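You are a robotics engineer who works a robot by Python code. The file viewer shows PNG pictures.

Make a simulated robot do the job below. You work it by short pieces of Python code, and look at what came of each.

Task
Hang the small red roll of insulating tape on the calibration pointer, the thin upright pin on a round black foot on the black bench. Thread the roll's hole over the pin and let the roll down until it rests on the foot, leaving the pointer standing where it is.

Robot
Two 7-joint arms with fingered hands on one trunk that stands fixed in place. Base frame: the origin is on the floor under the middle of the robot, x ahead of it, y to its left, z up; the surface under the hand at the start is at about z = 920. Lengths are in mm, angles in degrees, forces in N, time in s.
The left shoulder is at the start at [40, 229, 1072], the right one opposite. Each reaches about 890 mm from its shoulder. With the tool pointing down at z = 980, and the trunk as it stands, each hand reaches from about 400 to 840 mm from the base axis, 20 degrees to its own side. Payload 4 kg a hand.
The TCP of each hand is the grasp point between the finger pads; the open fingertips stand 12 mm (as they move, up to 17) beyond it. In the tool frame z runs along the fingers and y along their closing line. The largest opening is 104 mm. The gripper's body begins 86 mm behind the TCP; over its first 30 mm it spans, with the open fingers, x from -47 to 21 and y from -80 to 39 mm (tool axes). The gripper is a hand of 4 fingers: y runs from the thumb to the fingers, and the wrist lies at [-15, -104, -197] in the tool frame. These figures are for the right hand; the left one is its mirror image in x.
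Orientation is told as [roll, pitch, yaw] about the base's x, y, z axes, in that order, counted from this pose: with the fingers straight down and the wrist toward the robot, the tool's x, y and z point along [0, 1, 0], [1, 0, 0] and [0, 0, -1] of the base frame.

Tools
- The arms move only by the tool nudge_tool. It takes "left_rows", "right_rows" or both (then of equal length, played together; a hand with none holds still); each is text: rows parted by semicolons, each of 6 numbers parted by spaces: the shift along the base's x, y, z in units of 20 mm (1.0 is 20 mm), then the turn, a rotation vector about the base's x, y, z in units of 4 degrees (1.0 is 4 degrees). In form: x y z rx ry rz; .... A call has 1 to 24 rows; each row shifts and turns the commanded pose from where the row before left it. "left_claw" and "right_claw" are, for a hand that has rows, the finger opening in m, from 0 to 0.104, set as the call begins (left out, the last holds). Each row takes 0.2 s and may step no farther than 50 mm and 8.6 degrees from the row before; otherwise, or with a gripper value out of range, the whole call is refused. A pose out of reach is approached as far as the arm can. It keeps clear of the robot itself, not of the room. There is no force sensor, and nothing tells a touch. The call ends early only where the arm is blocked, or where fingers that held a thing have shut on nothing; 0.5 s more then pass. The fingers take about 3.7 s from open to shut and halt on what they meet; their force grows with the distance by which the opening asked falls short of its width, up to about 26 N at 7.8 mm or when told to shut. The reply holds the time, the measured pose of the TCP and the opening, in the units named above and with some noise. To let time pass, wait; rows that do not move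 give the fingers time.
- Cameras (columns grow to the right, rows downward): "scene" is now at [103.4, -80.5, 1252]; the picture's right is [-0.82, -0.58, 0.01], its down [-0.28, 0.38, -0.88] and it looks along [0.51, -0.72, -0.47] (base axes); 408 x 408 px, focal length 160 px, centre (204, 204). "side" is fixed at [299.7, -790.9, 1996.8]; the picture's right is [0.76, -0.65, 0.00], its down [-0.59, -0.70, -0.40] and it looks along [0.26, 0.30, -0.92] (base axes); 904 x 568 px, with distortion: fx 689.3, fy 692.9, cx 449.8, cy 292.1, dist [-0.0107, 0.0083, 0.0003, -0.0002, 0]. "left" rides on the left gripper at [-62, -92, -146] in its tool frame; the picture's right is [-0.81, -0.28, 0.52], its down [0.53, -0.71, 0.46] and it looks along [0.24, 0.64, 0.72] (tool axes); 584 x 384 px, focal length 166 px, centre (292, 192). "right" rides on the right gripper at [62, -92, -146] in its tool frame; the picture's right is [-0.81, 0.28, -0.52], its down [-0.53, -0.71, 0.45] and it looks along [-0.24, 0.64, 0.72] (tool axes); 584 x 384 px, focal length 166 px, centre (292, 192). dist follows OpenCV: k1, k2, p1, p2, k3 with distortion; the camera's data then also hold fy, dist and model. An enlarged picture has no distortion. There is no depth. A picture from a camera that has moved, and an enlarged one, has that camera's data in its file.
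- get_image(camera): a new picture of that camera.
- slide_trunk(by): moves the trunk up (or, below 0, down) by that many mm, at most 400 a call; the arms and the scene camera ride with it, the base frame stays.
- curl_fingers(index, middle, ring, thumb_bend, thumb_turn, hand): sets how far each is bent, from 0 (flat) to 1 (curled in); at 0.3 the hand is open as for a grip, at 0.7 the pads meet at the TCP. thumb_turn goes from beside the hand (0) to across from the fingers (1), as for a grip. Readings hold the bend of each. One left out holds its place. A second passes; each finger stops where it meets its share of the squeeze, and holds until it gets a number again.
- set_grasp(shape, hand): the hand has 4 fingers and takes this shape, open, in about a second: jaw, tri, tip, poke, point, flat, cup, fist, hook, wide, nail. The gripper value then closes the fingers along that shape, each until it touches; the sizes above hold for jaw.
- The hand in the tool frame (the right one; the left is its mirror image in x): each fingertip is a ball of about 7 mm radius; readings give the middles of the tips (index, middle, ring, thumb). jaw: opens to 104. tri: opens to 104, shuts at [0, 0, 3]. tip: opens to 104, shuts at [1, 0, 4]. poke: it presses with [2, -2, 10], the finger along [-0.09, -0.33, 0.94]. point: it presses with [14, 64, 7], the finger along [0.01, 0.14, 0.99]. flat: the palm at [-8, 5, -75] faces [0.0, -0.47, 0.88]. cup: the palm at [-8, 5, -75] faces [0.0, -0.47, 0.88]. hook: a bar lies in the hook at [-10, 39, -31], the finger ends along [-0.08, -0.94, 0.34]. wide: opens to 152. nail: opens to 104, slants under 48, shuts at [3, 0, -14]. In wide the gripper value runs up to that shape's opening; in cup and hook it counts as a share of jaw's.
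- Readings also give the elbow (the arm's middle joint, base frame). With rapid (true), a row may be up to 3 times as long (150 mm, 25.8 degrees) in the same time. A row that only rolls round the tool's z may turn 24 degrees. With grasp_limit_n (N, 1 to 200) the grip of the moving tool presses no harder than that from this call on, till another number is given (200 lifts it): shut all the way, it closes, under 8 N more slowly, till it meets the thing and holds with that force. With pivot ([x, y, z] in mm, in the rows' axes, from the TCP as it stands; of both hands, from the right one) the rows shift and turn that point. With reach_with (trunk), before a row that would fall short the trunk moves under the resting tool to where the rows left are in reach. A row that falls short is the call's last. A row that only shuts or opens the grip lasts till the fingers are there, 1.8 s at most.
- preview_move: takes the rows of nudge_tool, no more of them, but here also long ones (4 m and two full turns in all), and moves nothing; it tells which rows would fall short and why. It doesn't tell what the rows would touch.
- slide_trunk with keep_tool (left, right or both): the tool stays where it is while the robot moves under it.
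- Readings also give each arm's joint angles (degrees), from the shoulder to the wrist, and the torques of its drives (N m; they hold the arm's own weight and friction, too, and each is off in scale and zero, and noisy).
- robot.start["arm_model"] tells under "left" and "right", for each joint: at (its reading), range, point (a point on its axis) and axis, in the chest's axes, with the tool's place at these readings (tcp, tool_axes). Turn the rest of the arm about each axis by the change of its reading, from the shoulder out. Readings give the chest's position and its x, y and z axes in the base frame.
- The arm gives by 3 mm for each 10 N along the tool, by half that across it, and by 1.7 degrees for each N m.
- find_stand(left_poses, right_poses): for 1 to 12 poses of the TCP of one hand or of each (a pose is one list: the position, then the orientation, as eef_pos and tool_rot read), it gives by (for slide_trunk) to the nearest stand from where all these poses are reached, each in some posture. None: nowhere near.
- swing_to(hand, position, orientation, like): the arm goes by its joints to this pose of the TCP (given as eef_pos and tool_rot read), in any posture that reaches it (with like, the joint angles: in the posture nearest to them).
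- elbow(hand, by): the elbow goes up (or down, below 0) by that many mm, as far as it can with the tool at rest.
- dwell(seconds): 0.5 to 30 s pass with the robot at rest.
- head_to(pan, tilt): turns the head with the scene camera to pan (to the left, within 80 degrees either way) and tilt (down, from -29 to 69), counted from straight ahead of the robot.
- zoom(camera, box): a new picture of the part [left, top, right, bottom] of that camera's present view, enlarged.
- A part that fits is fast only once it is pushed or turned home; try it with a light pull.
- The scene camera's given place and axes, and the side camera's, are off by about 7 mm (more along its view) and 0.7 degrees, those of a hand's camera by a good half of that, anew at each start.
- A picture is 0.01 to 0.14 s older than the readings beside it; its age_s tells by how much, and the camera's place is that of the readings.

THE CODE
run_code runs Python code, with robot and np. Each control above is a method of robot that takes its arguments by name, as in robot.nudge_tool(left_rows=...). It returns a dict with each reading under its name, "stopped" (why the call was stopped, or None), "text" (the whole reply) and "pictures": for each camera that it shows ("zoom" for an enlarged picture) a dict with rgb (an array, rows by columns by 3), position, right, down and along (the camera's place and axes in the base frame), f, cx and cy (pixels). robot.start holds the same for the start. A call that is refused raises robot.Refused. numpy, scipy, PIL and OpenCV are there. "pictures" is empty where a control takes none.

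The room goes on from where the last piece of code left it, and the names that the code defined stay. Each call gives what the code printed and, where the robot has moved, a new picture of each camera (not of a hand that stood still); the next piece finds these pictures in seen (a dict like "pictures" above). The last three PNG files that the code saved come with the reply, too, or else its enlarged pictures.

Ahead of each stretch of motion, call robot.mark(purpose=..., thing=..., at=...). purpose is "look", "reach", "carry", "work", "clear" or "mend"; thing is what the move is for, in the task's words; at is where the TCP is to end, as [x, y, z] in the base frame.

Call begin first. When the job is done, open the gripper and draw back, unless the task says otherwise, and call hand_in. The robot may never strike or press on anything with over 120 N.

Request:
begin()

```text
The code runs in /workdir/runs/start0.
t: 0.0
left_eef_pos: [381.8, -47.4, 1269.5]
left_tool_rot: [0.1, 0.0, 0.2]
left_finger_gap: 103.5
left_shape: jaw
left_bend: [0.3, 0.3, 0.3, 0.3, 0.97]
left_fingertips: [[-6.3, 57.3, 3.2], [11.6, 59.0, 4.9], [27.8, 60.2, 0.4], [-0.6, -58.7, 2.0]]
left_joint angles: [141.2, 9.9, -76.5, 86.4, -77.2, 106.3, -100.1]
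left_joint torques: [11.27, 3.13, 4.72, -4.33, -0.7, -0.33, 0.09]
left_elbow: [251.6, 260.8, 1344.7]
right_eef_pos: [283.1, -353.8, 1338.4]
right_tool_rot: [0.0, 0.1, 0.0]
right_finger_gap: 103.8
right_shape: jaw
right_bend: [0.3, 0.3, 0.3, 0.3, 0.97]
right_fingertips: [[6.8, 58.3, 2.5], [-10.9, 59.3, 3.6], [-28.2, 59.0, -0.4], [-0.2, -58.4, 2.4]]
right_joint angles: [18.6, 128.5, 41.3, 92.7, -52.2, 102.4, -152.8]
right_joint torques: [2.18, 11.12, 3.78, -3.79, -0.15, -0.79, -0.1]
right_elbow: [-10.6, -485.8, 1297.5]
trunk travel left (down, up): [-277.0, 230.0]
chest position: [13.8, 0.2, 1070.3]
chest axes: [[0.9999, 0.0001, -0.0132], [-0.0001, 1.0, 0.0], [0.0132, 0.0, 0.9999]]
head pan, tilt: [-54.8, 27.5]
at 0 s; pictures: scene, right, left, side
```

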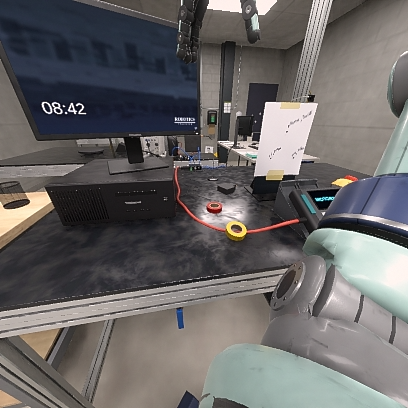

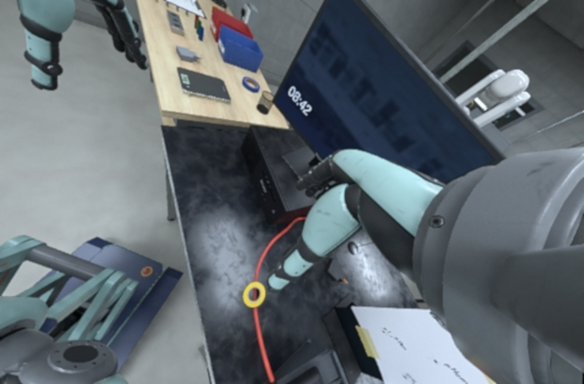

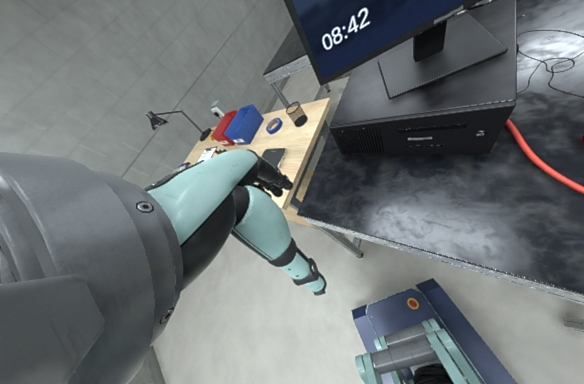

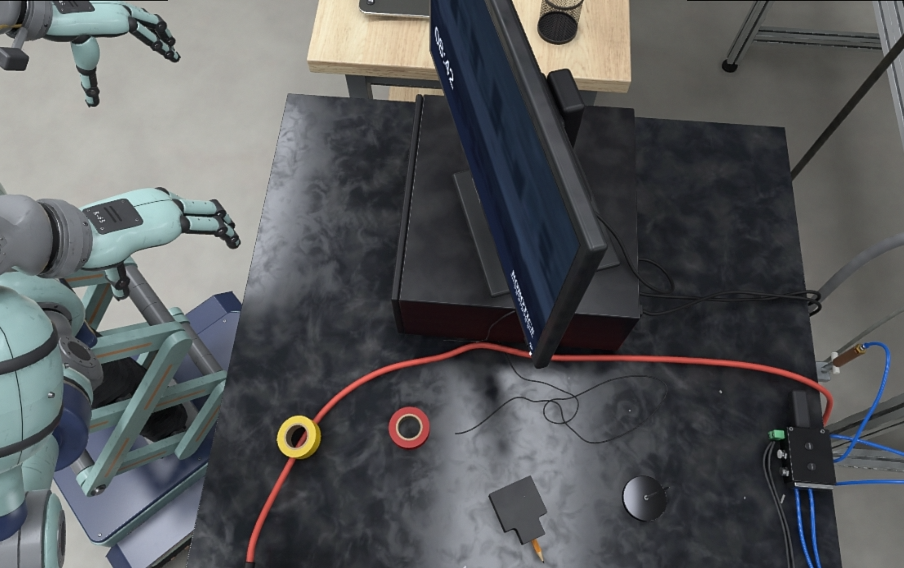

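```python
from PIL import Image
import json
print(robot.start.keys())
print(robot.start["arm_model"])
for k,v in robot.start["pictures"].items():
    print(k,{a:b for a,b in v.items() if a!='rgb'})
z1=robot.zoom(camera="side",box=[600,455,700,540])
z2=robot.zoom(camera="side",box=[360,385,460,470])
z3=robot.zoom(camera="scene",box=[180,155,250,225])
for n,z in (('a',z1),('b',z2),('c',z3)):
    p=z['pictures']['zoom']
    print({a:b for a,b in p.items() if a!='rgb'},p['rgb'].shape)
    Image.fromarray(p['rgb']).save(n+'.png')
```

```text
dict_keys(['stopped', 'text', 't', 'left_eef_pos', 'left_tool_rot', 'left_finger_gap', 'left_shape', 'left_bend', 'left_fingertips', 'left_joint angles', 'left_joint torques', 'left_elbow', 'right_eef_pos', 'right_tool_rot', 'right_finger_gap', 'right_shape', 'right_bend', 'right_fingertips', 'right_joint angles', 'right_joint torques', 'right_elbow', 'trunk travel left (down, up)', 'chest position', 'chest axes', 'head pan, tilt', 'pictures', 'arm_model'])
{'left': {'at': [141.25, 9.85, -76.52, 86.35, -77.23, 106.31, -100.08], 'range': [[-66.0, 170.0], [-23.0, 147.0], [-147.0, 147.0], [2.0, 144.0], [-164.0, 164.0], [-115.0, 115.0], [-172.0, 172.0]], 'point': [[25.8, 158.0, 0.7], [25.8, 228.9, 0.7], [88.5, 246.6, 81.0], [232.3, 258.7, 276.5], [246.6, 170.4, 332.2], [237.5, -32.4, 401.7], [271.7, -32.4, 358.6]], 'axis': [[0.0, -1.0, 0.0], [-0.788, 0.0, 0.6156], [-0.6066, -0.1711, -0.7764], [0.7909, -0.2298, -0.5672], [0.0426, 0.9453, -0.3235], [0.7702, 0.1752, 0.6132], [-0.6227, -0.0013, 0.7825]], 'slides': [False, False, False, False, False, False, False], 'tcp': [347.1, -47.1, 207.2], 'tool_axes': [[-0.001, 1.0, 0.0009], [0.9997, 0.0009, 0.0264], [0.0264, 0.0009, -0.9997]]}, 'right': {'at': [18.62, 128.5, 41.27, 92.67, -52.2, 102.38, -152.77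], 'range': [[-66.0, 170.0], [-23.0, 147.0], [-147.0, 147.0], [2.0, 144.0], [-164.0, 164.0], [-115.0, 115.0], [-172.0, 172.0]], 'point': [[25.8, -157.9, 0.7], [25.8, -228.9, 0.7], [4.5, -309.8, 61.4], [-28.9, -486.0, 225.5], [20.7, -464.1, 315.8], [138.0, -368.3, 467.8], [172.3, -368.3, 424.7]], 'axis': [[0.0, -1.0, 0.0], [-0.9434, 0.0, -0.3317], [-0.2065, -0.7826, 0.5873], [-0.8174, 0.4679, 0.336], [0.5468, 0.4467, 0.7082], [-0.3577, 0.8894, -0.2847], [0.6222, -0.0004, -0.7829]], 'slides': [False, False, False, False, False, False, False], 'tcp': [247.5, -353.4, 273.3], 'tool_axes': [[0.0005, 1.0, -0.0001], [0.9997, -0.0005, 0.0257], [0.0257, -0.0001, -0.9997]]}}
scene {'position': array([ 103.4,  -80.5, 1252. ]), 'right': array([-0.8168, -0.5769,  0.0108]), 'down': array([-0.2782,  0.3774, -0.8832]), 'along': array([ 0.5055, -0.7244, -0.4688]), 'f': 160.3, 'cx': 204.0, 'cy': 204.0, 'age_s': 0.022}
right {'position': array([ 191.3, -290.9, 1485.6]), 'right': array([ 0.2744, -0.811 ,  0.5168]), 'down': array([-0.7137, -0.5318, -0.4558]), 'along': array([ 0.6445, -0.2438, -0.7247]), 'f': 165.6, 'cx': 292.0, 'cy': 192.0, 'age_s': 0.023}
left {'position': array([ 288.8, -109.6, 1414.7]), 'right': array([-0.274 , -0.8105, -0.5177]), 'down': array([-0.7145,  0.5318, -0.4545]), 'along': array([ 0.6437,  0.2454, -0.7249]), 'f': 165.6, 'cx': 292.0, 'cy': 192.0, 'age_s': 0.046}
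side {'position': array([ 299.7, -790.9, 1996.8]), 'right': array([ 0.7627, -0.6468,  0.    ]), 'down': array([-0.5939, -0.7004, -0.3959]), 'along': array([ 0.256 ,  0.3019, -0.9183]), 'f': 689.3, 'cx': 449.8, 'cy': 292.1, 'fy': 692.9, 'dist': array([-0.0107,  0.0083,  0.0003, -0.0002,  0.    ]), 'model': 'radial', 'age_s': 0.069}
{'position': array([ 299.7, -790.9, 1996.8]), 'right': array([ 0.7627, -0.6468,  0.    ]), 'down': array([-0.5939, -0.7004, -0.3959]), 'along': array([ 0.256 ,  0.3019, -0.9183]), 'f': 4632.4, 'cx': -895.9, 'cy': -1090.1, 'age_s': 0.069} (571, 904, 3)
{'position': array([ 299.7, -790.9, 1996.8]), 'right': array([ 0.7627, -0.6468,  0.    ]), 'down': array([-0.5939, -0.7004, -0.3959]), 'along': array([ 0.256 ,  0.3019, -0.9183]), 'f': 4645.8, 'cx': 720.1, 'cy': -623.1, 'age_s': 0.069} (571, 904, 3)
{'position': array([ 103.4,  -80.5, 1252. ]), 'right': array([-0.8168, -0.5769,  0.0108]), 'down': array([-0.2782,  0.3774, -0.8832]), 'along': array([ 0.5055, -0.7244, -0.4688]), 'f': 934.1, 'cx': 139.9, 'cy': 285.6, 'age_s': 0.022} (408, 408, 3)
at 0 s; pictures: a.png, b.png, c.png
```

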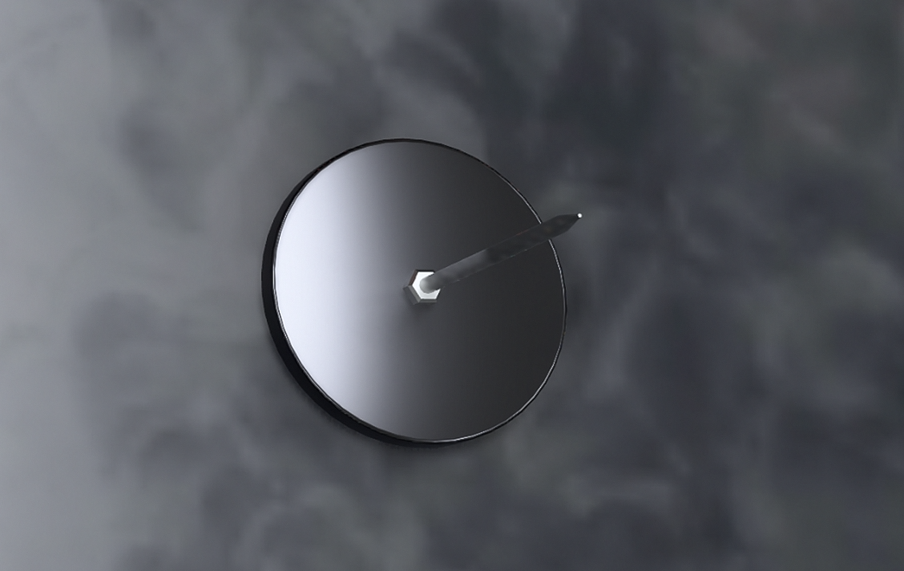

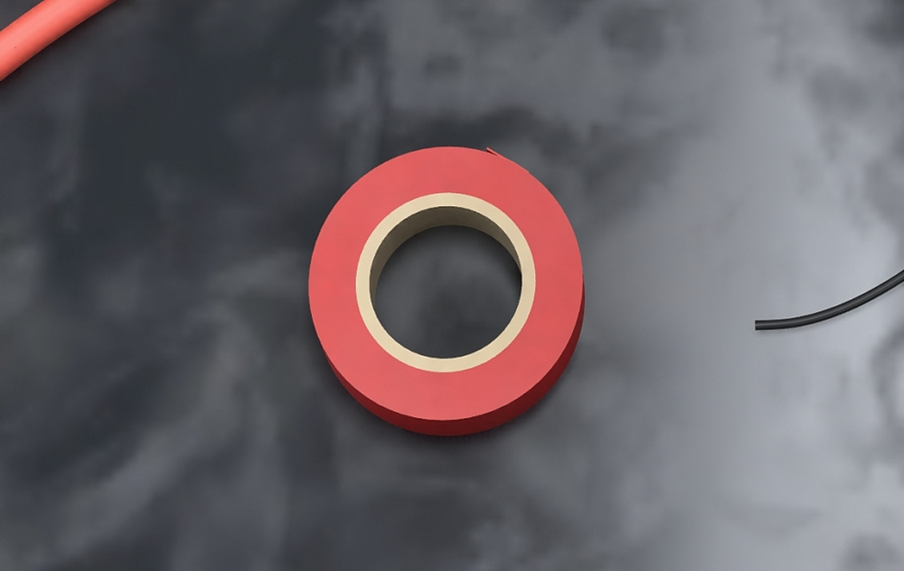

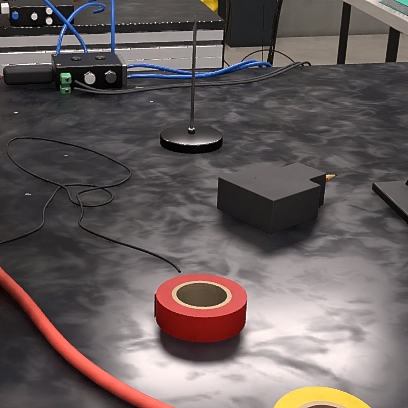

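```python
def ray(p,u,v):
    d=p['along']+p['right']*(u-p['cx'])/p['f']+p['down']*(v-p['cy'])/p.get('fy',p['f'])
    return np.array(p['position'],float),d/np.linalg.norm(d)
def tri(*rs):
    A=np.zeros((3,3));b=np.zeros(3)
    for o,d in rs:
        M=np.eye(3)-np.outer(d,d);A+=M;b+=M@o
    x=np.linalg.solve(A,b)
    return x,[np.linalg.norm(np.cross(x-o,d)) for o,d in rs]
def onz(p,u,v,z):
    o,d=ray(p,u,v);return o+d*(z-o[2])/d[2]
def proj(p,X):
    r=np.array(X,float)-p['position']
    return np.array([p['cx']+p['f']*(r@p['right'])/(r@p['along']),p['cy']+p.get('fy',p['f'])*(r@p['down'])/(r@p['along'])])
A=z1['pictures']['zoom'];B=z2['pictures']['zoom'];C=z3['pictures']['zoom']
print('roll top',tri(ray(B,446,283),ray(C,201.5,294)))
print('pin base',tri(ray(A,425,285),ray(C,191.5,130)))
print('pin tip',tri(ray(A,580,215.5),ray(C,195.5,20)))
print('pencil?')
z4=robot.zoom(camera="scene",box=[195,152,231,188])
z5=robot.zoom(camera="scene",box=[150,90,330,270])
z6=robot.zoom(camera="side",box=[380,330,760,568])
for n,z in (('a',z4),('b',z5),('c',z6)):
    p=z['pictures']['zoom']
    print({a:b for a,b in p.items() if a!='rgb'},p['rgb'].shape)
    im=Image.fromarray(p['rgb'])
    if im.size[0]<500: im=im.resize((816,816),Image.LANCZOS)
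    im.save(n+'.png')
```

```text
roll top (array([ 398.84424803, -576.02673886,  941.05438993]), [np.float64(1.9641598036487775), np.float64(1.9641598036486454)])
pin base (array([ 602.30505491, -884.10883284,  937.05173044]), [np.float64(1.558634245330583), np.float64(1.558634245330373)])
pin tip (array([ 602.96873895, -884.9022534 , 1050.58550941]), [np.float64(1.5175279461184825), np.float64(1.517527946118481)])
pencil?
{'position': array([ 103.4,  -80.5, 1252. ]), 'right': array([-0.8168, -0.5769,  0.0108]), 'down': array([-0.2782,  0.3774, -0.8832]), 'along': array([ 0.5055, -0.7244, -0.4688]), 'f': 1816.3, 'cx': 102.0, 'cy': 589.3, 'age_s': 0.022} (408, 408, 3)
{'position': array([ 103.4,  -80.5, 1252. ]), 'right': array([-0.8168, -0.5769,  0.0108]), 'down': array([-0.2782,  0.3774, -0.8832]), 'along': array([ 0.5055, -0.7244, -0.4688]), 'f': 363.3, 'cx': 122.4, 'cy': 258.4, 'age_s': 0.022} (408, 408, 3)
{'position': array([ 299.7, -790.9, 1996.8]), 'right': array([ 0.7627, -0.6468,  0.    ]), 'down': array([-0.5939, -0.7004, -0.3959]), 'along': array([ 0.256 ,  0.3019, -0.9183]), 'f': 1635.6, 'cx': 165.6, 'cy': -86.0, 'age_s': 0.069} (571, 904, 3)
at 0 s; pictures: a.png, b.png, c.png
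```

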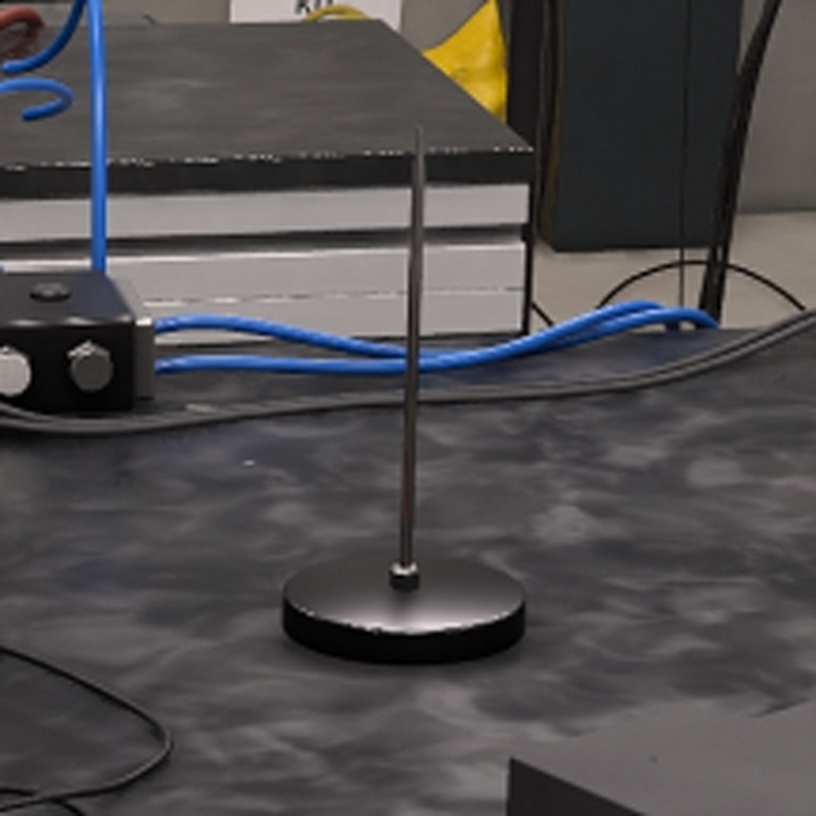

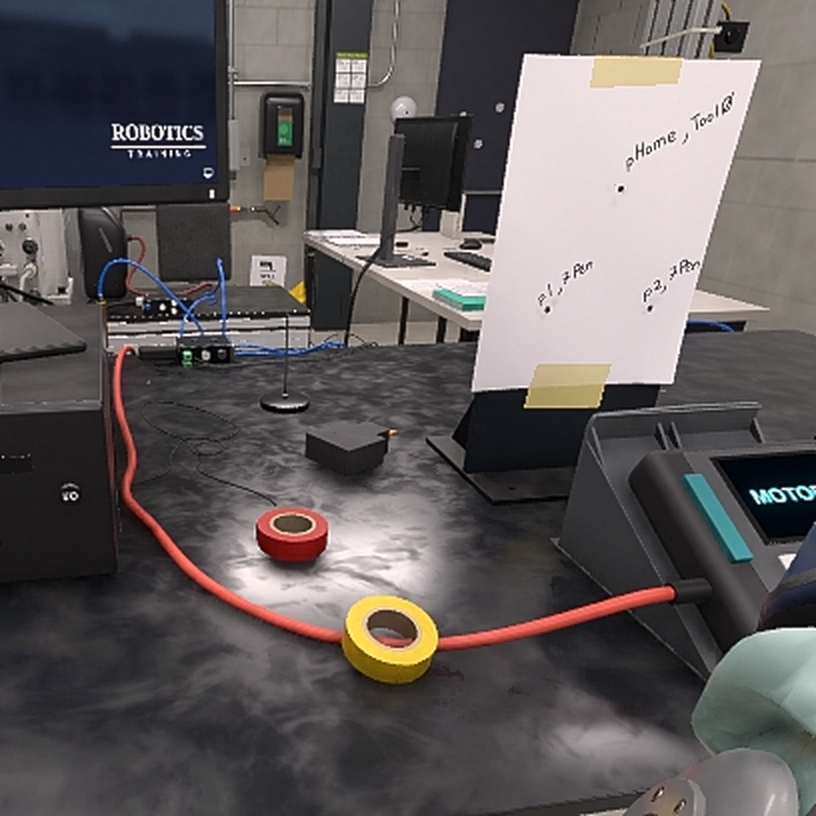

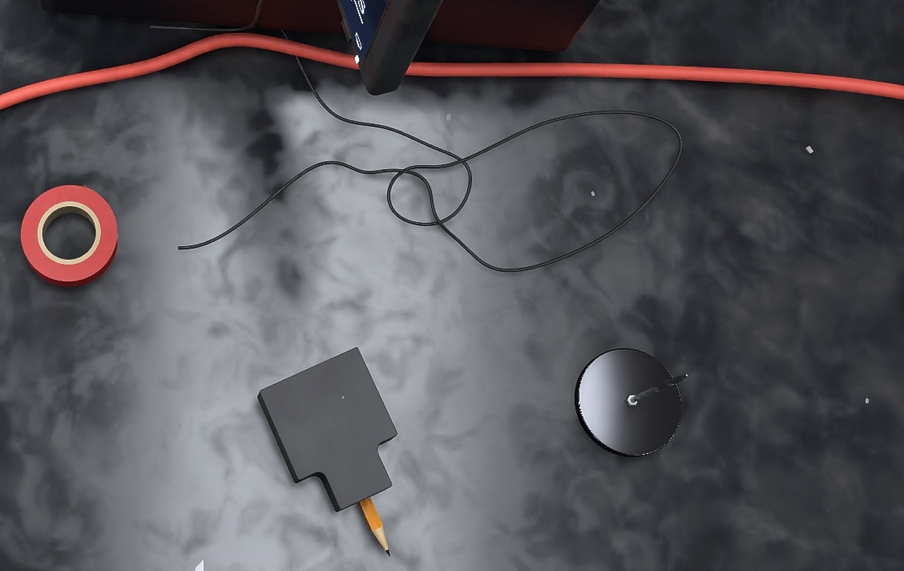

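```python
from scipy.spatial.transform import Rotation as Rot
from scipy.optimize import least_squares
AM=robot.start['arm_model']['right']
q0=np.array(AM['at']);PT=np.array(AM['point']);AX=np.array(AM['axis']);AX/=np.linalg.norm(AX,axis=1)[:,None]
RNG=np.array(AM['range'])
chestP=np.array(robot.start['chest position']);chestR=np.array(robot.start['chest axes']).T
def fk(q,cP=None,cR=None):
    cP=chestP if cP is None else cP; cR=chestR if cR is None else cR
    R=np.eye(3);t=np.zeros(3);pts=[]
    for i in range(7):
        pts.append(cR@(R@PT[i]+t)+cP)
        Ri=Rot.from_rotvec(AX[i]*np.radians(q[i]-q0[i])).as_matrix()
        t=R@(PT[i]-Ri@PT[i])+t;R=R@Ri
    return cR@(R@np.array(AM['tcp'])+t)+cP, cR@R@np.array(AM['tool_axes']).T, np.array(pts)
p,R,pts=fk(q0);print(p,R,pts)
print('wrist in tool',R.T@(pts[5]-p), R.T@(pts[5]-np.array(robot.start['right_eef_pos'])))
for e in (2,5,10,15,20,25,30,40):
    q=q0.copy();q[3]=e;_,_,pp=fk(q);print(e,np.linalg.norm(pp[5]-pp[1]))
z4=robot.zoom(camera="side",box=[0,150,280,330])
z5=robot.zoom(camera="side",box=[0,0,220,140])
z6=robot.zoom(camera="scene",box=[160,0,280,120])
for n,z in (('a',z4),('b',z5),('c',z6)):
    p=z['pictures']['zoom']
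    im=Image.fromarray(p['rgb'])
    if im.size[0]<500: im=im.resize((816,816),Image.LANCZOS)
    im.save(n+'.png')
```

```text
[ 264.91815 -353.17525 1340.30567] [[ 3.98630000e-04  9.99939320e-01  1.25014000e-02]
 [ 1.00000005e+00 -4.00030000e-04 -9.74300000e-05]
 [-1.06590000e-04  1.25013900e-02 -9.99939270e-01]] [[  39.62245 -157.69742 1070.65937]
 [  39.62955 -228.69742 1070.65937]
 [  19.14101 -309.59955 1131.63446]
 [ -12.07191 -485.80289 1296.15893]
 [  38.7129  -463.89793 1385.79518]
 [ 157.99799 -368.0862  1536.23162]
 [ 191.72564 -368.08277 1492.68317]]
wrist in tool [ -14.97445608 -104.45836055 -197.24925033] [ -14.357157   -122.61553367 -199.38216405]
2 660.9050652270116
5 661.9738423919474
10 662.7486548485298
15 662.2642892272712
20 660.521675611896
25 657.5241533133981
30 653.2774648700256
40 641.0715100390739
at 0 s; pictures: a.png, b.png, c.png
```

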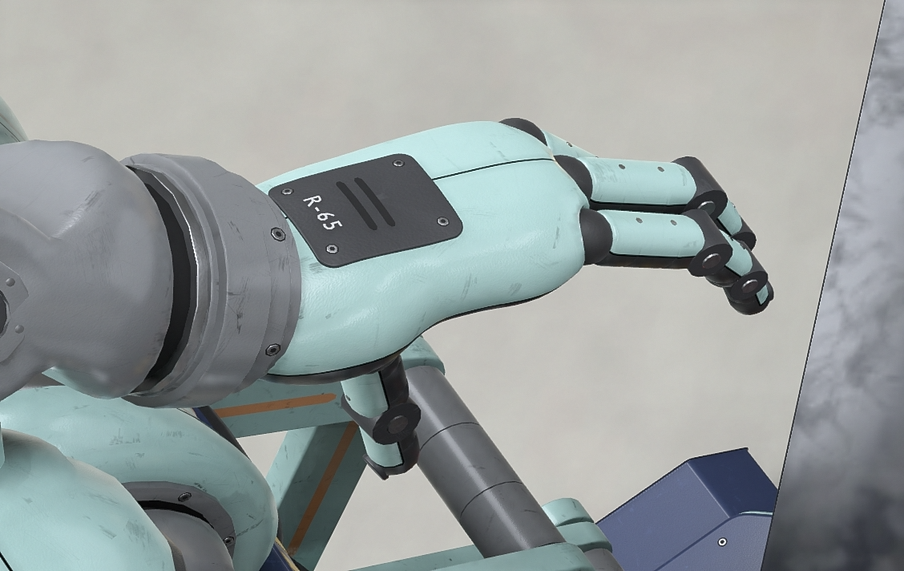

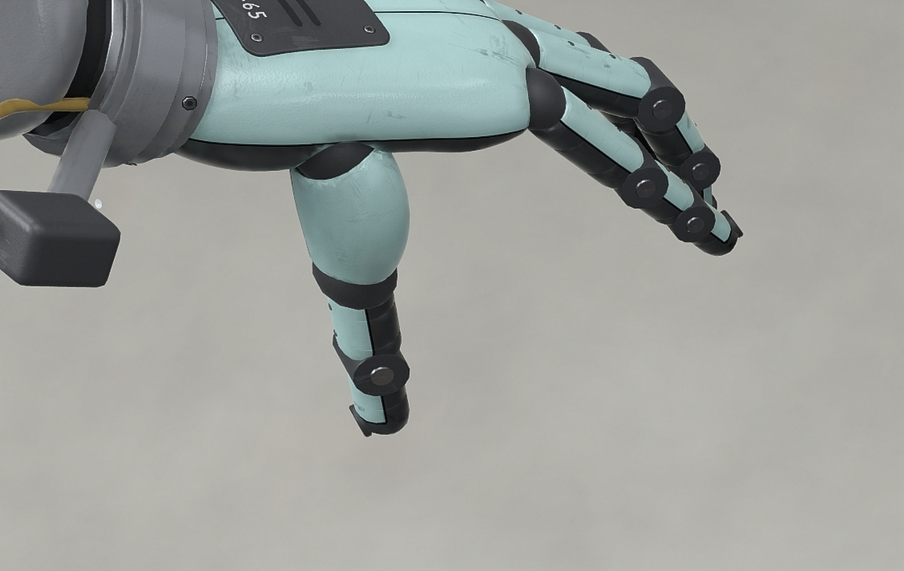

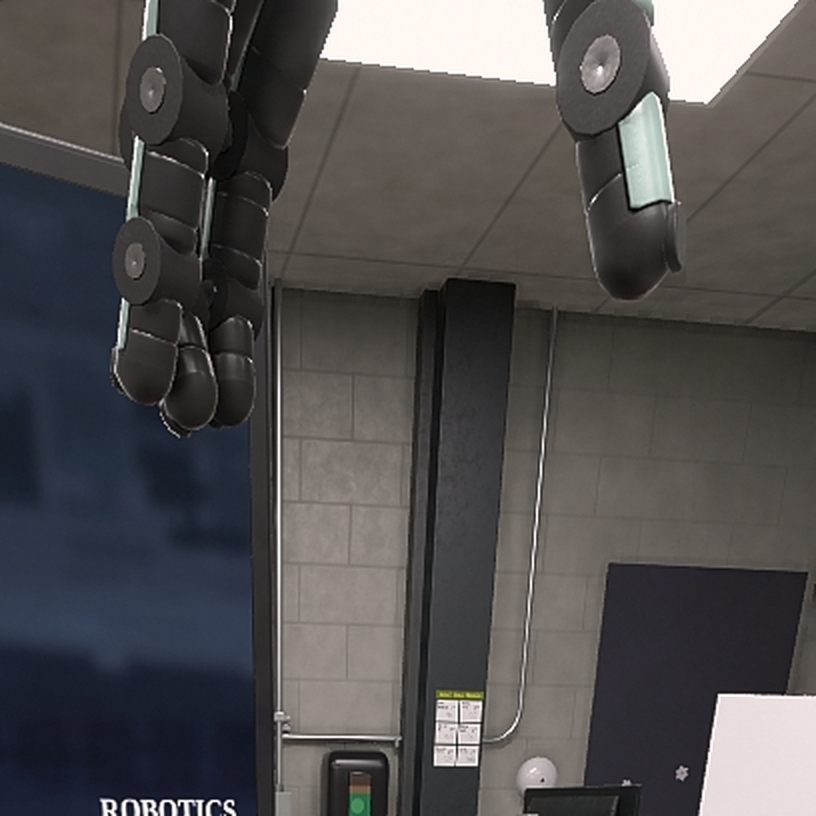

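```python
R0=np.array([[0,1,0],[1,0,0],[0,0,-1.]]).T
def Rof(rpy): return Rot.from_euler('xyz',rpy,degrees=True).as_matrix()@R0
def rpyof(R): return Rot.from_matrix(R@R0.T).as_euler('xyz',degrees=True)
pin=np.array([602.6,-884.5])
az=np.degrees(np.arctan2(pin[1]+229,pin[0]-50));u=np.array([np.cos(np.radians(az)),np.sin(np.radians(az))])
print(az)
r=robot.find_stand(right_poses=[[602,-884,945,60,0,-110]]);print(r)
for th in (30,40,50,60,70,80):
    w=Rof([th,0,0])@np.array([15,104,197.]);yaw=az-np.degrees(np.arctan2(w[1],w[0]))
    out=[]
    for back in (-20,-10,0,10,20,30,40,60,80):
        P=pin-u*back
        r=robot.find_stand(right_poses=[[P[0],P[1],945,th,0,yaw]])
        out.append((back,r.get('by')))
    print(th,round(yaw,1),np.hypot(*w[:2]).round(),out)
```

```text
-49.86842149412571
{'stopped': None, 'text': 'by: None', 'by': None, 'pictures': {}}
30 -96.9 152.0 [(-20, None), (-10, None), (0, None), (10, None), (20, None), (30, None), (40, None), (60, None), (80, None)]
40 -102.9 173.0 [(-20, None), (-10, None), (0, None), (10, None), (20, None), (30, None), (40, None), (60, None), (80, 0.0)]
50 -106.9 191.0 [(-20, None), (-10, None), (0, None), (10, None), (20, None), (30, None), (40, None), (60, 0.0), (80, 0.0)]
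60 -109.6 206.0 [(-20, None), (-10, None), (0, None), (10, None), (20, None), (30, 0.0), (40, 0.0), (60, 0.0), (80, 0.0)]
70 -111.2 217.0 [(-20, None), (-10, None), (0, None), (10, None), (20, -100.0), (30, 0.0), (40, 0.0), (60, 0.0), (80, 0.0)]
80 -112.0 222.0 [(-20, None), (-10, None), (0, None), (10, None), (20, -100.0), (30, -100.0), (40, -100.0), (60, -100.0), (80, -100.0)]
at 0 s; pictures: scene, side
```

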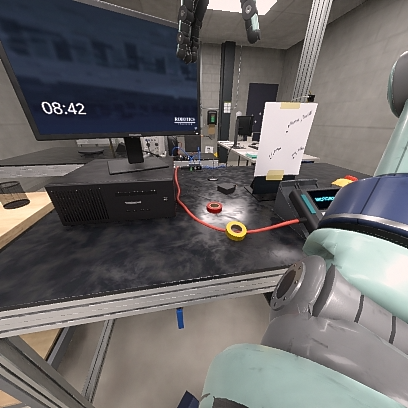

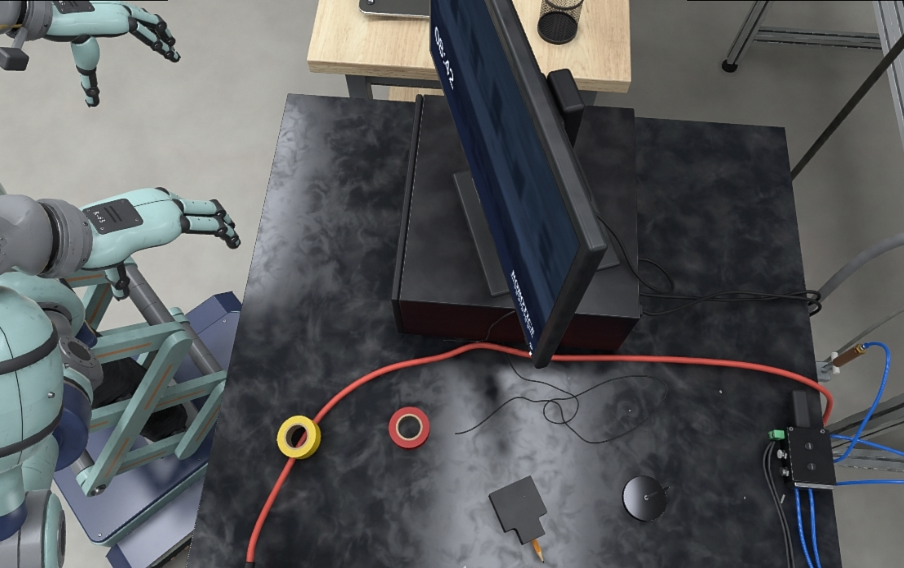

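```python
def rows_between(P0,Ra,P1,Rb,n):
    d=(np.array(P1,float)-np.array(P0,float))/n/20
    rv=Rot.from_matrix(Rb@Ra.T).as_rotvec(degrees=True)/n/4
    return [np.r_[d,rv] for _ in range(n)]
def fmt(rows): return '; '.join(' '.join('%.4f'%v for v in r) for r in rows)
Pc=np.array(robot.start['right_eef_pos']);Rc=Rof(robot.start['right_tool_rot'])
for th,yaw in ((50,-107),(70,-111)):
  for back in (-40,0,20,40):
    R1=Rof([th,0,yaw]);P1=np.array([400,-576,1050]);P2=np.r_[pin-u*back,945]
    rows=rows_between(Pc,Rc,P1,R1,4)+rows_between(P1,R1,P2,R1,4)
    r=robot.preview_move(right_rows=fmt(rows));print(th,back,r['text'])
print(r.keys())
```

```text
50 -40 right hand would fall short: row 8 (row 8: joint 1 at its end (1 is at the shoulder); short by 64.0 mm and 0.0 degrees; no clear posture reaches the last pose from here; with reach_with the robot looks for a place from which the rows are in reach)
right fingertips at the last pose, as now bent (base frame): [[615.0, -972.0, 948.0], [605.0, -970.0, 934.0], [592.0, -966.0, 923.0], [645.0, -859.0, 943.0]]
50 0 right hand would fall short: row 8 (row 8: joint 1 at its end (1 is at the shoulder); short by 22.0 mm and 0.0 degrees; no clear posture reaches the last pose from here; with reach_with the robot looks for a place from which the rows are in reach)
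right fingertips at the last pose, as now bent (base frame): [[590.0, -941.0, 948.0], [580.0, -939.0, 934.0], [566.0, -935.0, 923.0], [620.0, -828.0, 943.0]]
50 20 every row is in reach
right fingertips at the last pose, as now bent (base frame): [[576.0, -926.0, 948.0], [566.0, -924.0, 934.0], [553.0, -920.0, 923.0], [607.0, -813.0, 943.0]]
50 40 every row is in reach
right fingertips at the last pose, as now bent (base frame): [[564.0, -911.0, 948.0], [554.0, -909.0, 934.0], [540.0, -905.0, 923.0], [594.0, -798.0, 943.0]]
70 -40 right hand would fall short: row 8 (row 8: joint 1 at its end (1 is at the shoulder); short by 55.0 mm and 0.0 degrees; no clear posture reaches the last pose from here; with reach_with the robot looks for a place from which the rows are in reach)
right fingertips at the last pose, as now bent (base frame): [[610.0, -971.0, 949.0], [605.0, -970.0, 933.0], [596.0, -966.0, 919.0], [649.0, -860.0, 944.0]]
70 0 right hand would fall short: row 8 (row 8: joint 1 at its end (1 is at the shoulder); short by 16.0 mm and 0.0 degrees; another posture of the arm reaches the last pose; with reach_with the robot looks for a place from which the rows are in reach)
right fingertips at the last pose, as now bent (base frame): [[585.0, -940.0, 949.0], [580.0, -939.0, 933.0], [571.0, -935.0, 919.0], [624.0, -830.0, 944.0]]
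70 20 every row is in reach
right fingertips at the last pose, as now bent (base frame): [[571.0, -925.0, 949.0], [566.0, -924.0, 933.0], [557.0, -920.0, 919.0], [611.0, -814.0, 944.0]]
70 40 every row is in reach
right fingertips at the last pose, as now bent (base frame): [[559.0, -909.0, 949.0], [554.0, -909.0, 933.0], [545.0, -905.0, 919.0], [598.0, -799.0, 944.0]]
dict_keys(['stopped', 'text', 'every row is in reach', 'right fingertips at the last pose, as now bent (base frame)', 'pictures'])
at 0 s; pictures: scene, side
```

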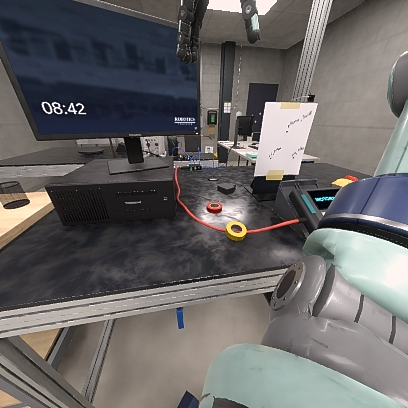

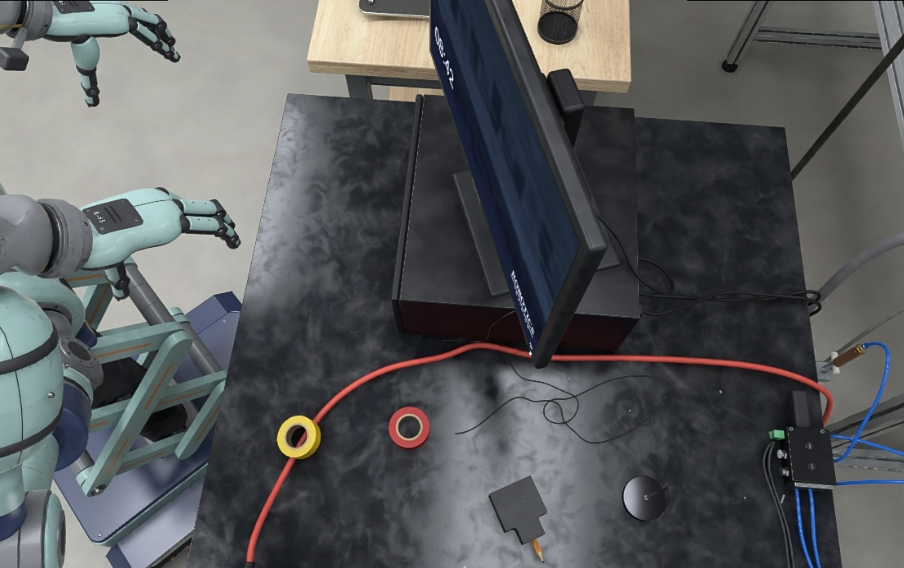

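```python
def zs(cam,box,name,size=None):
    p=robot.zoom(camera=cam,box=box)['pictures']['zoom']
    im=Image.fromarray(p['rgb']);p=dict(p)
    s=2 if im.size[0]<600 else 1
    if s>1:
        im=im.resize((im.size[0]*s,im.size[1]*s),Image.LANCZOS)
        p['f']*=s;p['cx']*=s;p['cy']*=s;p['rgb']=np.array(im)
    im.save(name+'.png');return p
S1=zs('scene',[228,90,408,270],'a')
S2=zs('right',[180,180,480,384],'b')
S3=zs('scene',[0,0,408,408],'c')
for p in (S1,S2,S3): print({a:b for a,b in p.items() if a!='rgb'},p['rgb'].shape)
```

```text
{'position': array([ 103.4,  -80.5, 1252. ]), 'right': array([-0.8168, -0.5769,  0.0108]), 'down': array([-0.2782,  0.3774, -0.8832]), 'along': array([ 0.5055, -0.7244, -0.4688]), 'f': 726.6, 'cx': -108.8, 'cy': 516.8, 'age_s': 0.022} (816, 816, 3)
{'position': array([ 191.3, -290.9, 1485.6]), 'right': array([ 0.2744, -0.811 ,  0.5168]), 'down': array([-0.7137, -0.5318, -0.4558]), 'along': array([ 0.6445, -0.2438, -0.7247]), 'f': 623.4, 'cx': 441.0, 'cy': 45.2, 'age_s': 0.023} (768, 1168, 3)
{'position': array([ 103.4,  -80.5, 1252. ]), 'right': array([-0.8168, -0.5769,  0.0108]), 'down': array([-0.2782,  0.3774, -0.8832]), 'along': array([ 0.5055, -0.7244, -0.4688]), 'f': 320.6, 'cx': 408.0, 'cy': 408.0, 'age_s': 0.022} (816, 816, 3)
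at 0 s; pictures: a.png, b.png, c.png
```

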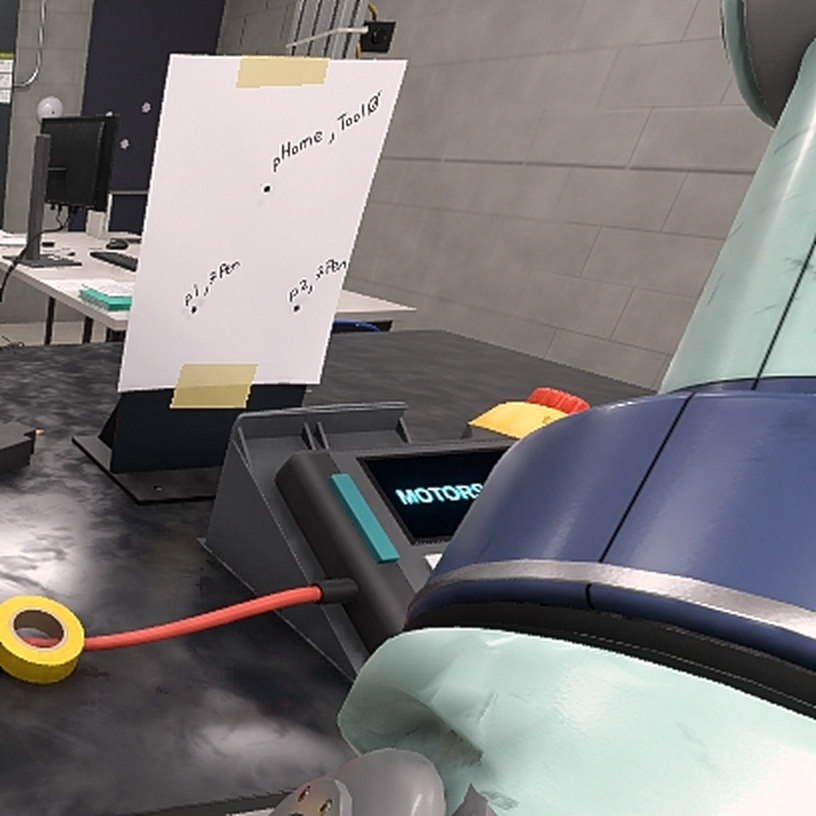

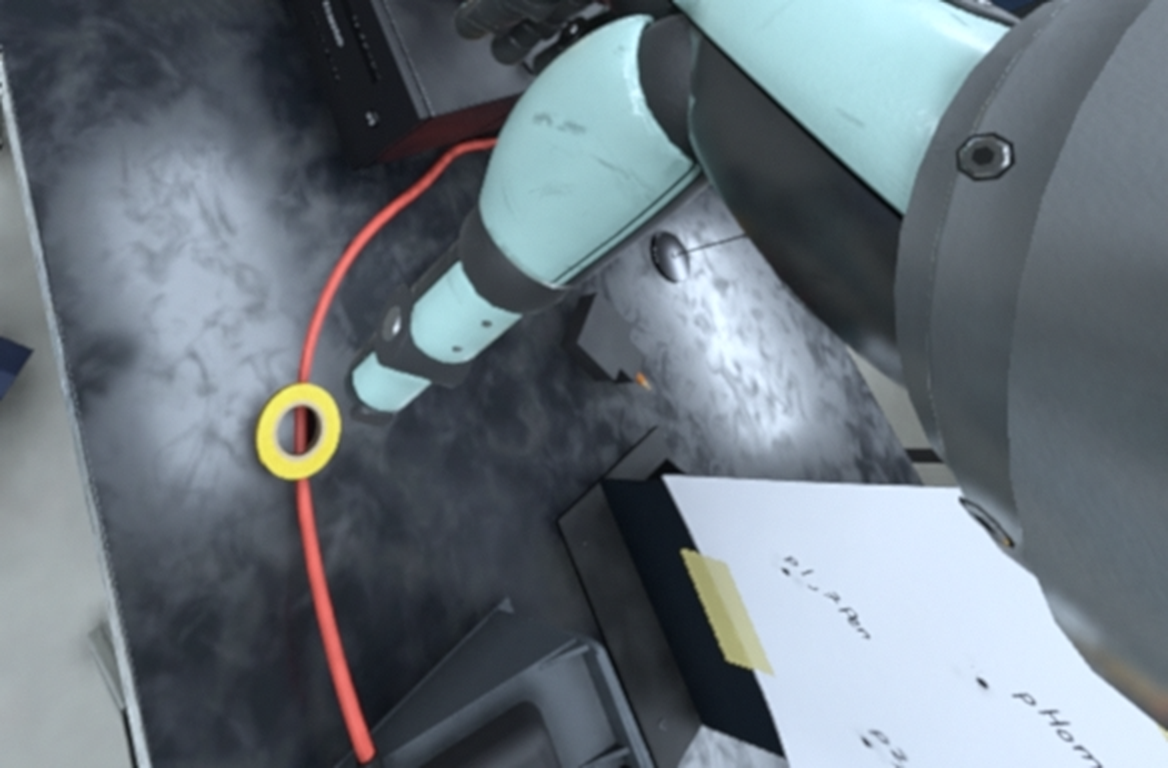

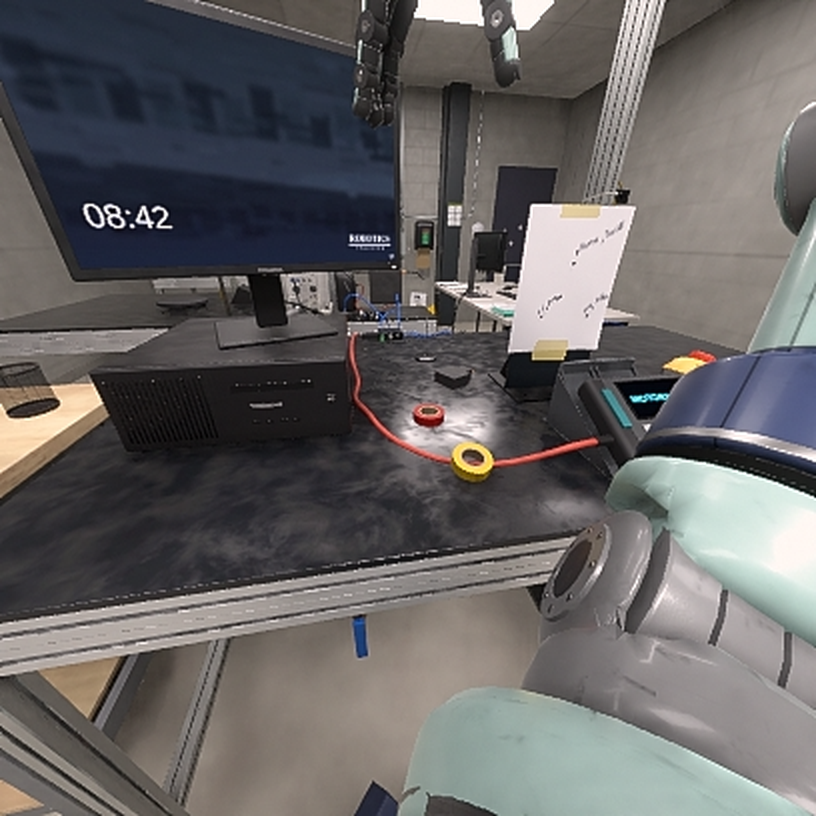

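```python
SD=robot.start['pictures']['side'];RC=robot.start['pictures']['right'];LC=robot.start['pictures']['left']
np.set_printoptions(precision=1,suppress=True)
def T(n,*a):
    x,e=tri(*[ray(*k) for k in a]);print(n,x,np.round(e,1));return x
T('paper BL',(S1,119,390),(S2,663,476))
T('paper p1',(S1,194,309),(S2,786,571))
T('paper home',(S1,267,188),(S2,982,683))
T('paper p2',(S1,296,308),(S2,866,743))
T('stand foot front',(S1,137,502),(S2,558,521))
T('stand foot back',(S1,73,438),(S2,655,428))
T('pendant cradle top L',(S1,243,412),(S2,593,640))
T('pendant cradle foot',(S1,199,540),(S2,507,601))
T('cable end',(S1,322,592),(S2,367,757),(SD,251,562))
T('yellow',(S1,39,624),(S2,298,431),(SD,298,437))
T('pencil tip',(S1,44,432),(S2,651,390),(SD,544,563))
T('pin base',(S2,674,255),(A,425,285),(C,191.5,130))
T('pin base',(S2,674,255),(A,425,285))
T('mon BR',(S3,401,270),(SD,535,366))
T('PC front R top',(S3,346,362),(SD,393,299))
T('PC front R bot',(S3,351,431),(SD,398,333))
print('mon top R',[ (z,onz(SD,590,252,z)) for z in (1400,1450,1480,1500)])
print('PC back R',onz(SD,638,316,1030), onz(SD,619,350,921))
print('table edge',onz(SD,288,94,921),onz(SD,187,567,921))
Z6=dict(position=np.array([ 299.7, -790.9, 1996.8]),right=A['right'],down=A['down'],along=A['along'],f=1635.6,cx=165.6,cy=-86.0)
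T('block c1',(Z6,259,391),(C,274,201))
T('block c2',(Z6,357,348),(C,218,177))
T('block c3',(Z6,297,479),(C,318.5,186.5))
print('pendant cradle top R',[ (z,onz(S1,405,404,z)) for z in (1030,1050,1070)])
print('estop',[ (z,onz(S1,550,390,z)) for z in (1030,1050,1070,1100)])
```

```text
paper BL [ 320.  -771.9 1029.8] [4.2 4.2]
paper p1 [ 276.7 -819.8 1105.4] [4.6 4.6]
paper home [ 242.8 -846.6 1210.3] [5.3 5.3]
paper p2 [ 200.6 -896.3 1103.2] [5.1 5.1]
stand foot front [ 275.3 -749.3  928.9] [2.4 2.4]
stand foot back [ 388.5 -855.8  936. ] [2.6 2.6]
pendant cradle top L [ 196.7 -685.5 1058.3] [7.4 7.4]
pendant cradle foot [ 206.6 -709.   927.5] [4.2 4.2]
cable end [ 108.6 -585.9  977.1] [9.1 3.8 5.4]
yellow [ 258.4 -478.4  947.4] [3.9 2.3 3.4]
pencil tip [ 424.6 -850.3  935.5] [4.2 3.2 1.8]
pin base [ 602.6 -882.6  933.8] [4.8 2.3 4. ]
pin base [ 606.6 -884.7  925.2] [0.6 0.6]
mon BR [ 538.3 -668.7 1192.7] [1.9 1.9]
PC front R top [ 486.8 -441.1 1066.1] [2.3 2.3]
PC front R bot [ 485.2 -440.3  928.8] [0.1 0.1]
mon top R [(1400, array([ 596.6, -650.3, 1400. ])), (1450, array([ 571.8, -662.1, 1450. ])), (1480, array([ 556.8, -669.2, 1480. ])), (1500, array([ 546.9, -673.9, 1500. ]))]
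PC back R [ 760. -686. 1030.] [ 744.8 -695.2  921. ]
table edge [629.4  82.9 921. ] [  29.2 -520.2  921. ]
block c1 [ 425.2 -730.5  952.7] [2.2 2.2]
block c2 [ 490.  -750.3  952.4] [1.3 1.3]
block c3 [ 409.4 -783.5  952.1] [1.4 1.4]
pendant cradle top R [(1030, array([  83.6, -896.4, 1030. ])), (1050, array([  85.4, -822.9, 1050. ])), (1070, array([  87.2, -749.4, 1070. ]))]
estop [(1030, array([  -32.4, -1036.8,  1030. ])), (1050, array([ -20.2, -950.7, 1050. ])), (1070, array([  -8. , -864.5, 1070. ])), (1100, array([  10.4, -735.3, 1100. ]))]
at 0 s; pictures: none, as the robot has not moved
```

```python
from PIL import ImageDraw
def tipsW(rd,h='right'):
    return np.array(rd[h+'_eef_pos'])+np.array(rd[h+'_fingertips'])@Rof(rd[h+'_tool_rot']).T
def over(p,name,pts,rad=7,col=(255,0,0)):
    im=Image.fromarray(p['rgb']);d=ImageDraw.Draw(im)
    for X in pts:
        c=proj(p,X);r=rad*p['f']/((X-p['position'])@p['along'])
        if r>0: d.ellipse([c[0]-r,c[1]-r,c[0]+r,c[1]+r],outline=col)
        print(name,c,round(r,1))
    im.save(name+'.png')
H1=zs('side',[90,180,270,310],'a');over(H1,'a',tipsW(robot.start))
H2=zs('scene',[168,0,268,100],'b');over(H2,'b',tipsW(robot.start))
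H3=zs('right',[240,130,420,310],'c');over(H3,'c',tipsW(robot.start))
```

```text
a [610.9 193.6] 28.3
a [654.8 241.7] 28.4
a [687.9 282.6] 28.8
a [208.3 492.8] 29.5
b [104.1 515.6] 33.4
b [155.9 543.6] 31.8
b [205.7 539.4] 30.7
b [648.2 408.9] 41.6
c [451.7 235.5] 22.6
c [495.1 265.2] 22.0
c [544.9 288.9] 21.9
c [339.5 643.4] 34.1
at 0 s; pictures: a.png, b.png, c.png
```

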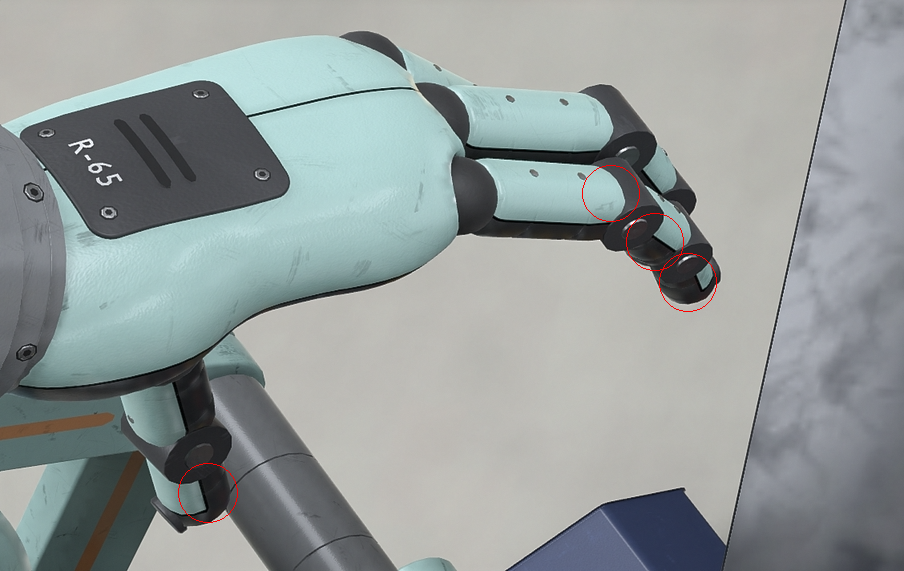

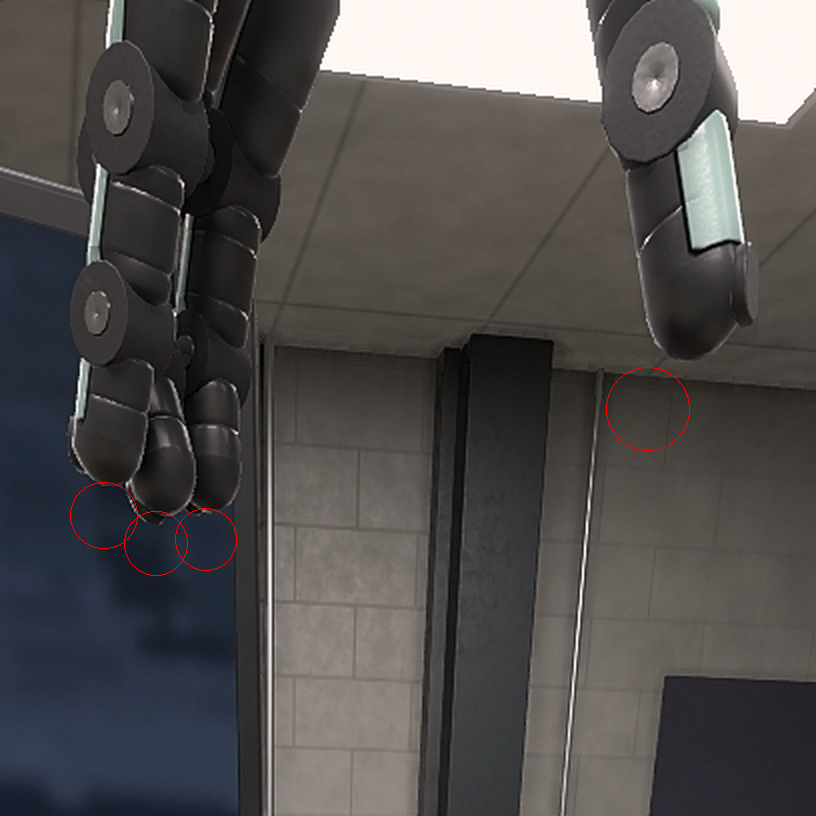

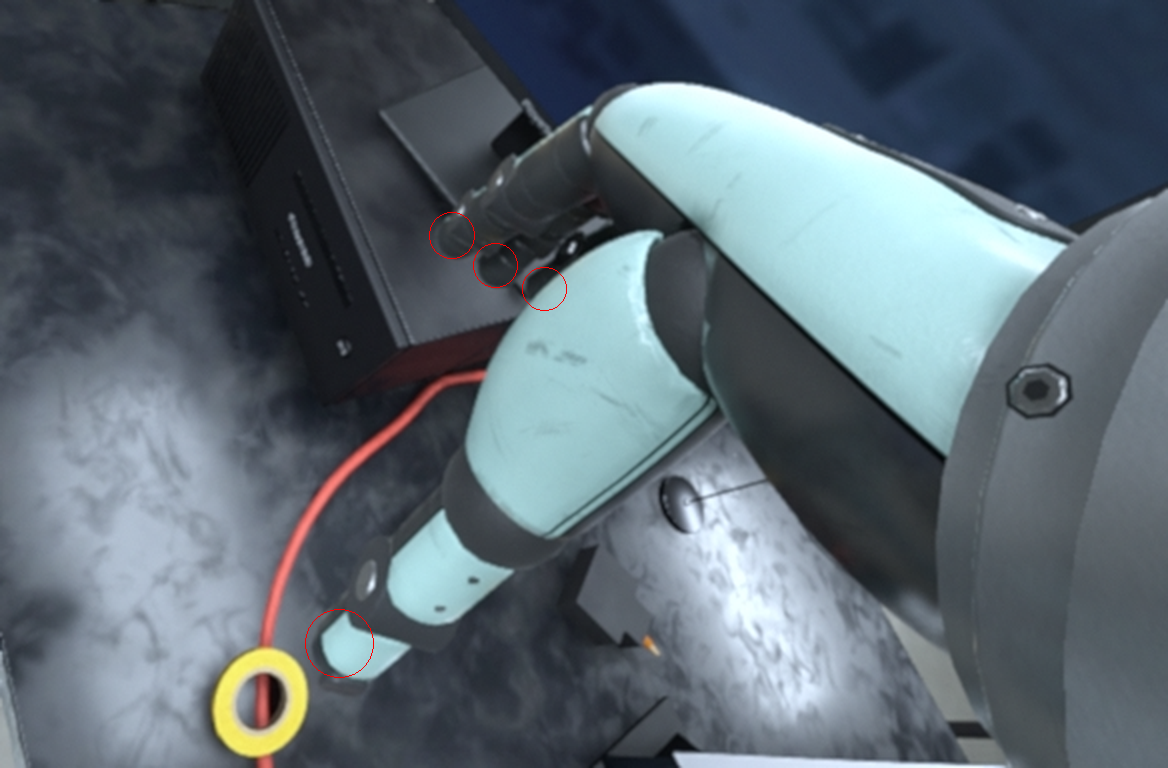

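```python
def onplane(p,u_,v_,P0,n):
    o,d=ray(p,u_,v_);return o+d*((P0-o)@n)/(d@n)
def toolpt(p,u_,v_,x):
    X=onplane(p,u_,v_,Pc+Rc[:,0]*x,Rc[:,0]);return Rc.T@(X-Pc)
print('ring MCP',toolpt(H1,470,197,-34),'PIP cap',toolpt(H1,636,230,-40),'DIP cap',toolpt(H1,687,266,-37),'tip',toolpt(H1,688,277,-28))
print('thumb IP cap',toolpt(H1,200,452,-9),'tip',toolpt(H1,198,497,0))
print('hole check',toolpt(H1,230,335,-42),toolpt(H1,100,392,-42),toolpt(H1,400,280,-45))
E1=zs('scene',[197,190,233,226],'a')
E2=zs('scene',[205,170,245,210],'b')
E3=zs('side',[470,465,570,568],'c')
```

```text
ring MCP [-34.   29.  -86.2] PIP cap [-40.   54.1 -49.8] DIP cap [-37.   59.9 -20.8] tip [-28.   59.7  -2.1]
thumb IP cap [ -9.  -51.6 -26.3] tip [  0.  -60.8   1.8]
hole check [ -42.   -25.6 -103.3] [ -42.   -51.2 -111.1] [-45.    7.2 -91.1]
at 0 s; pictures: a.png, b.png, c.png
```

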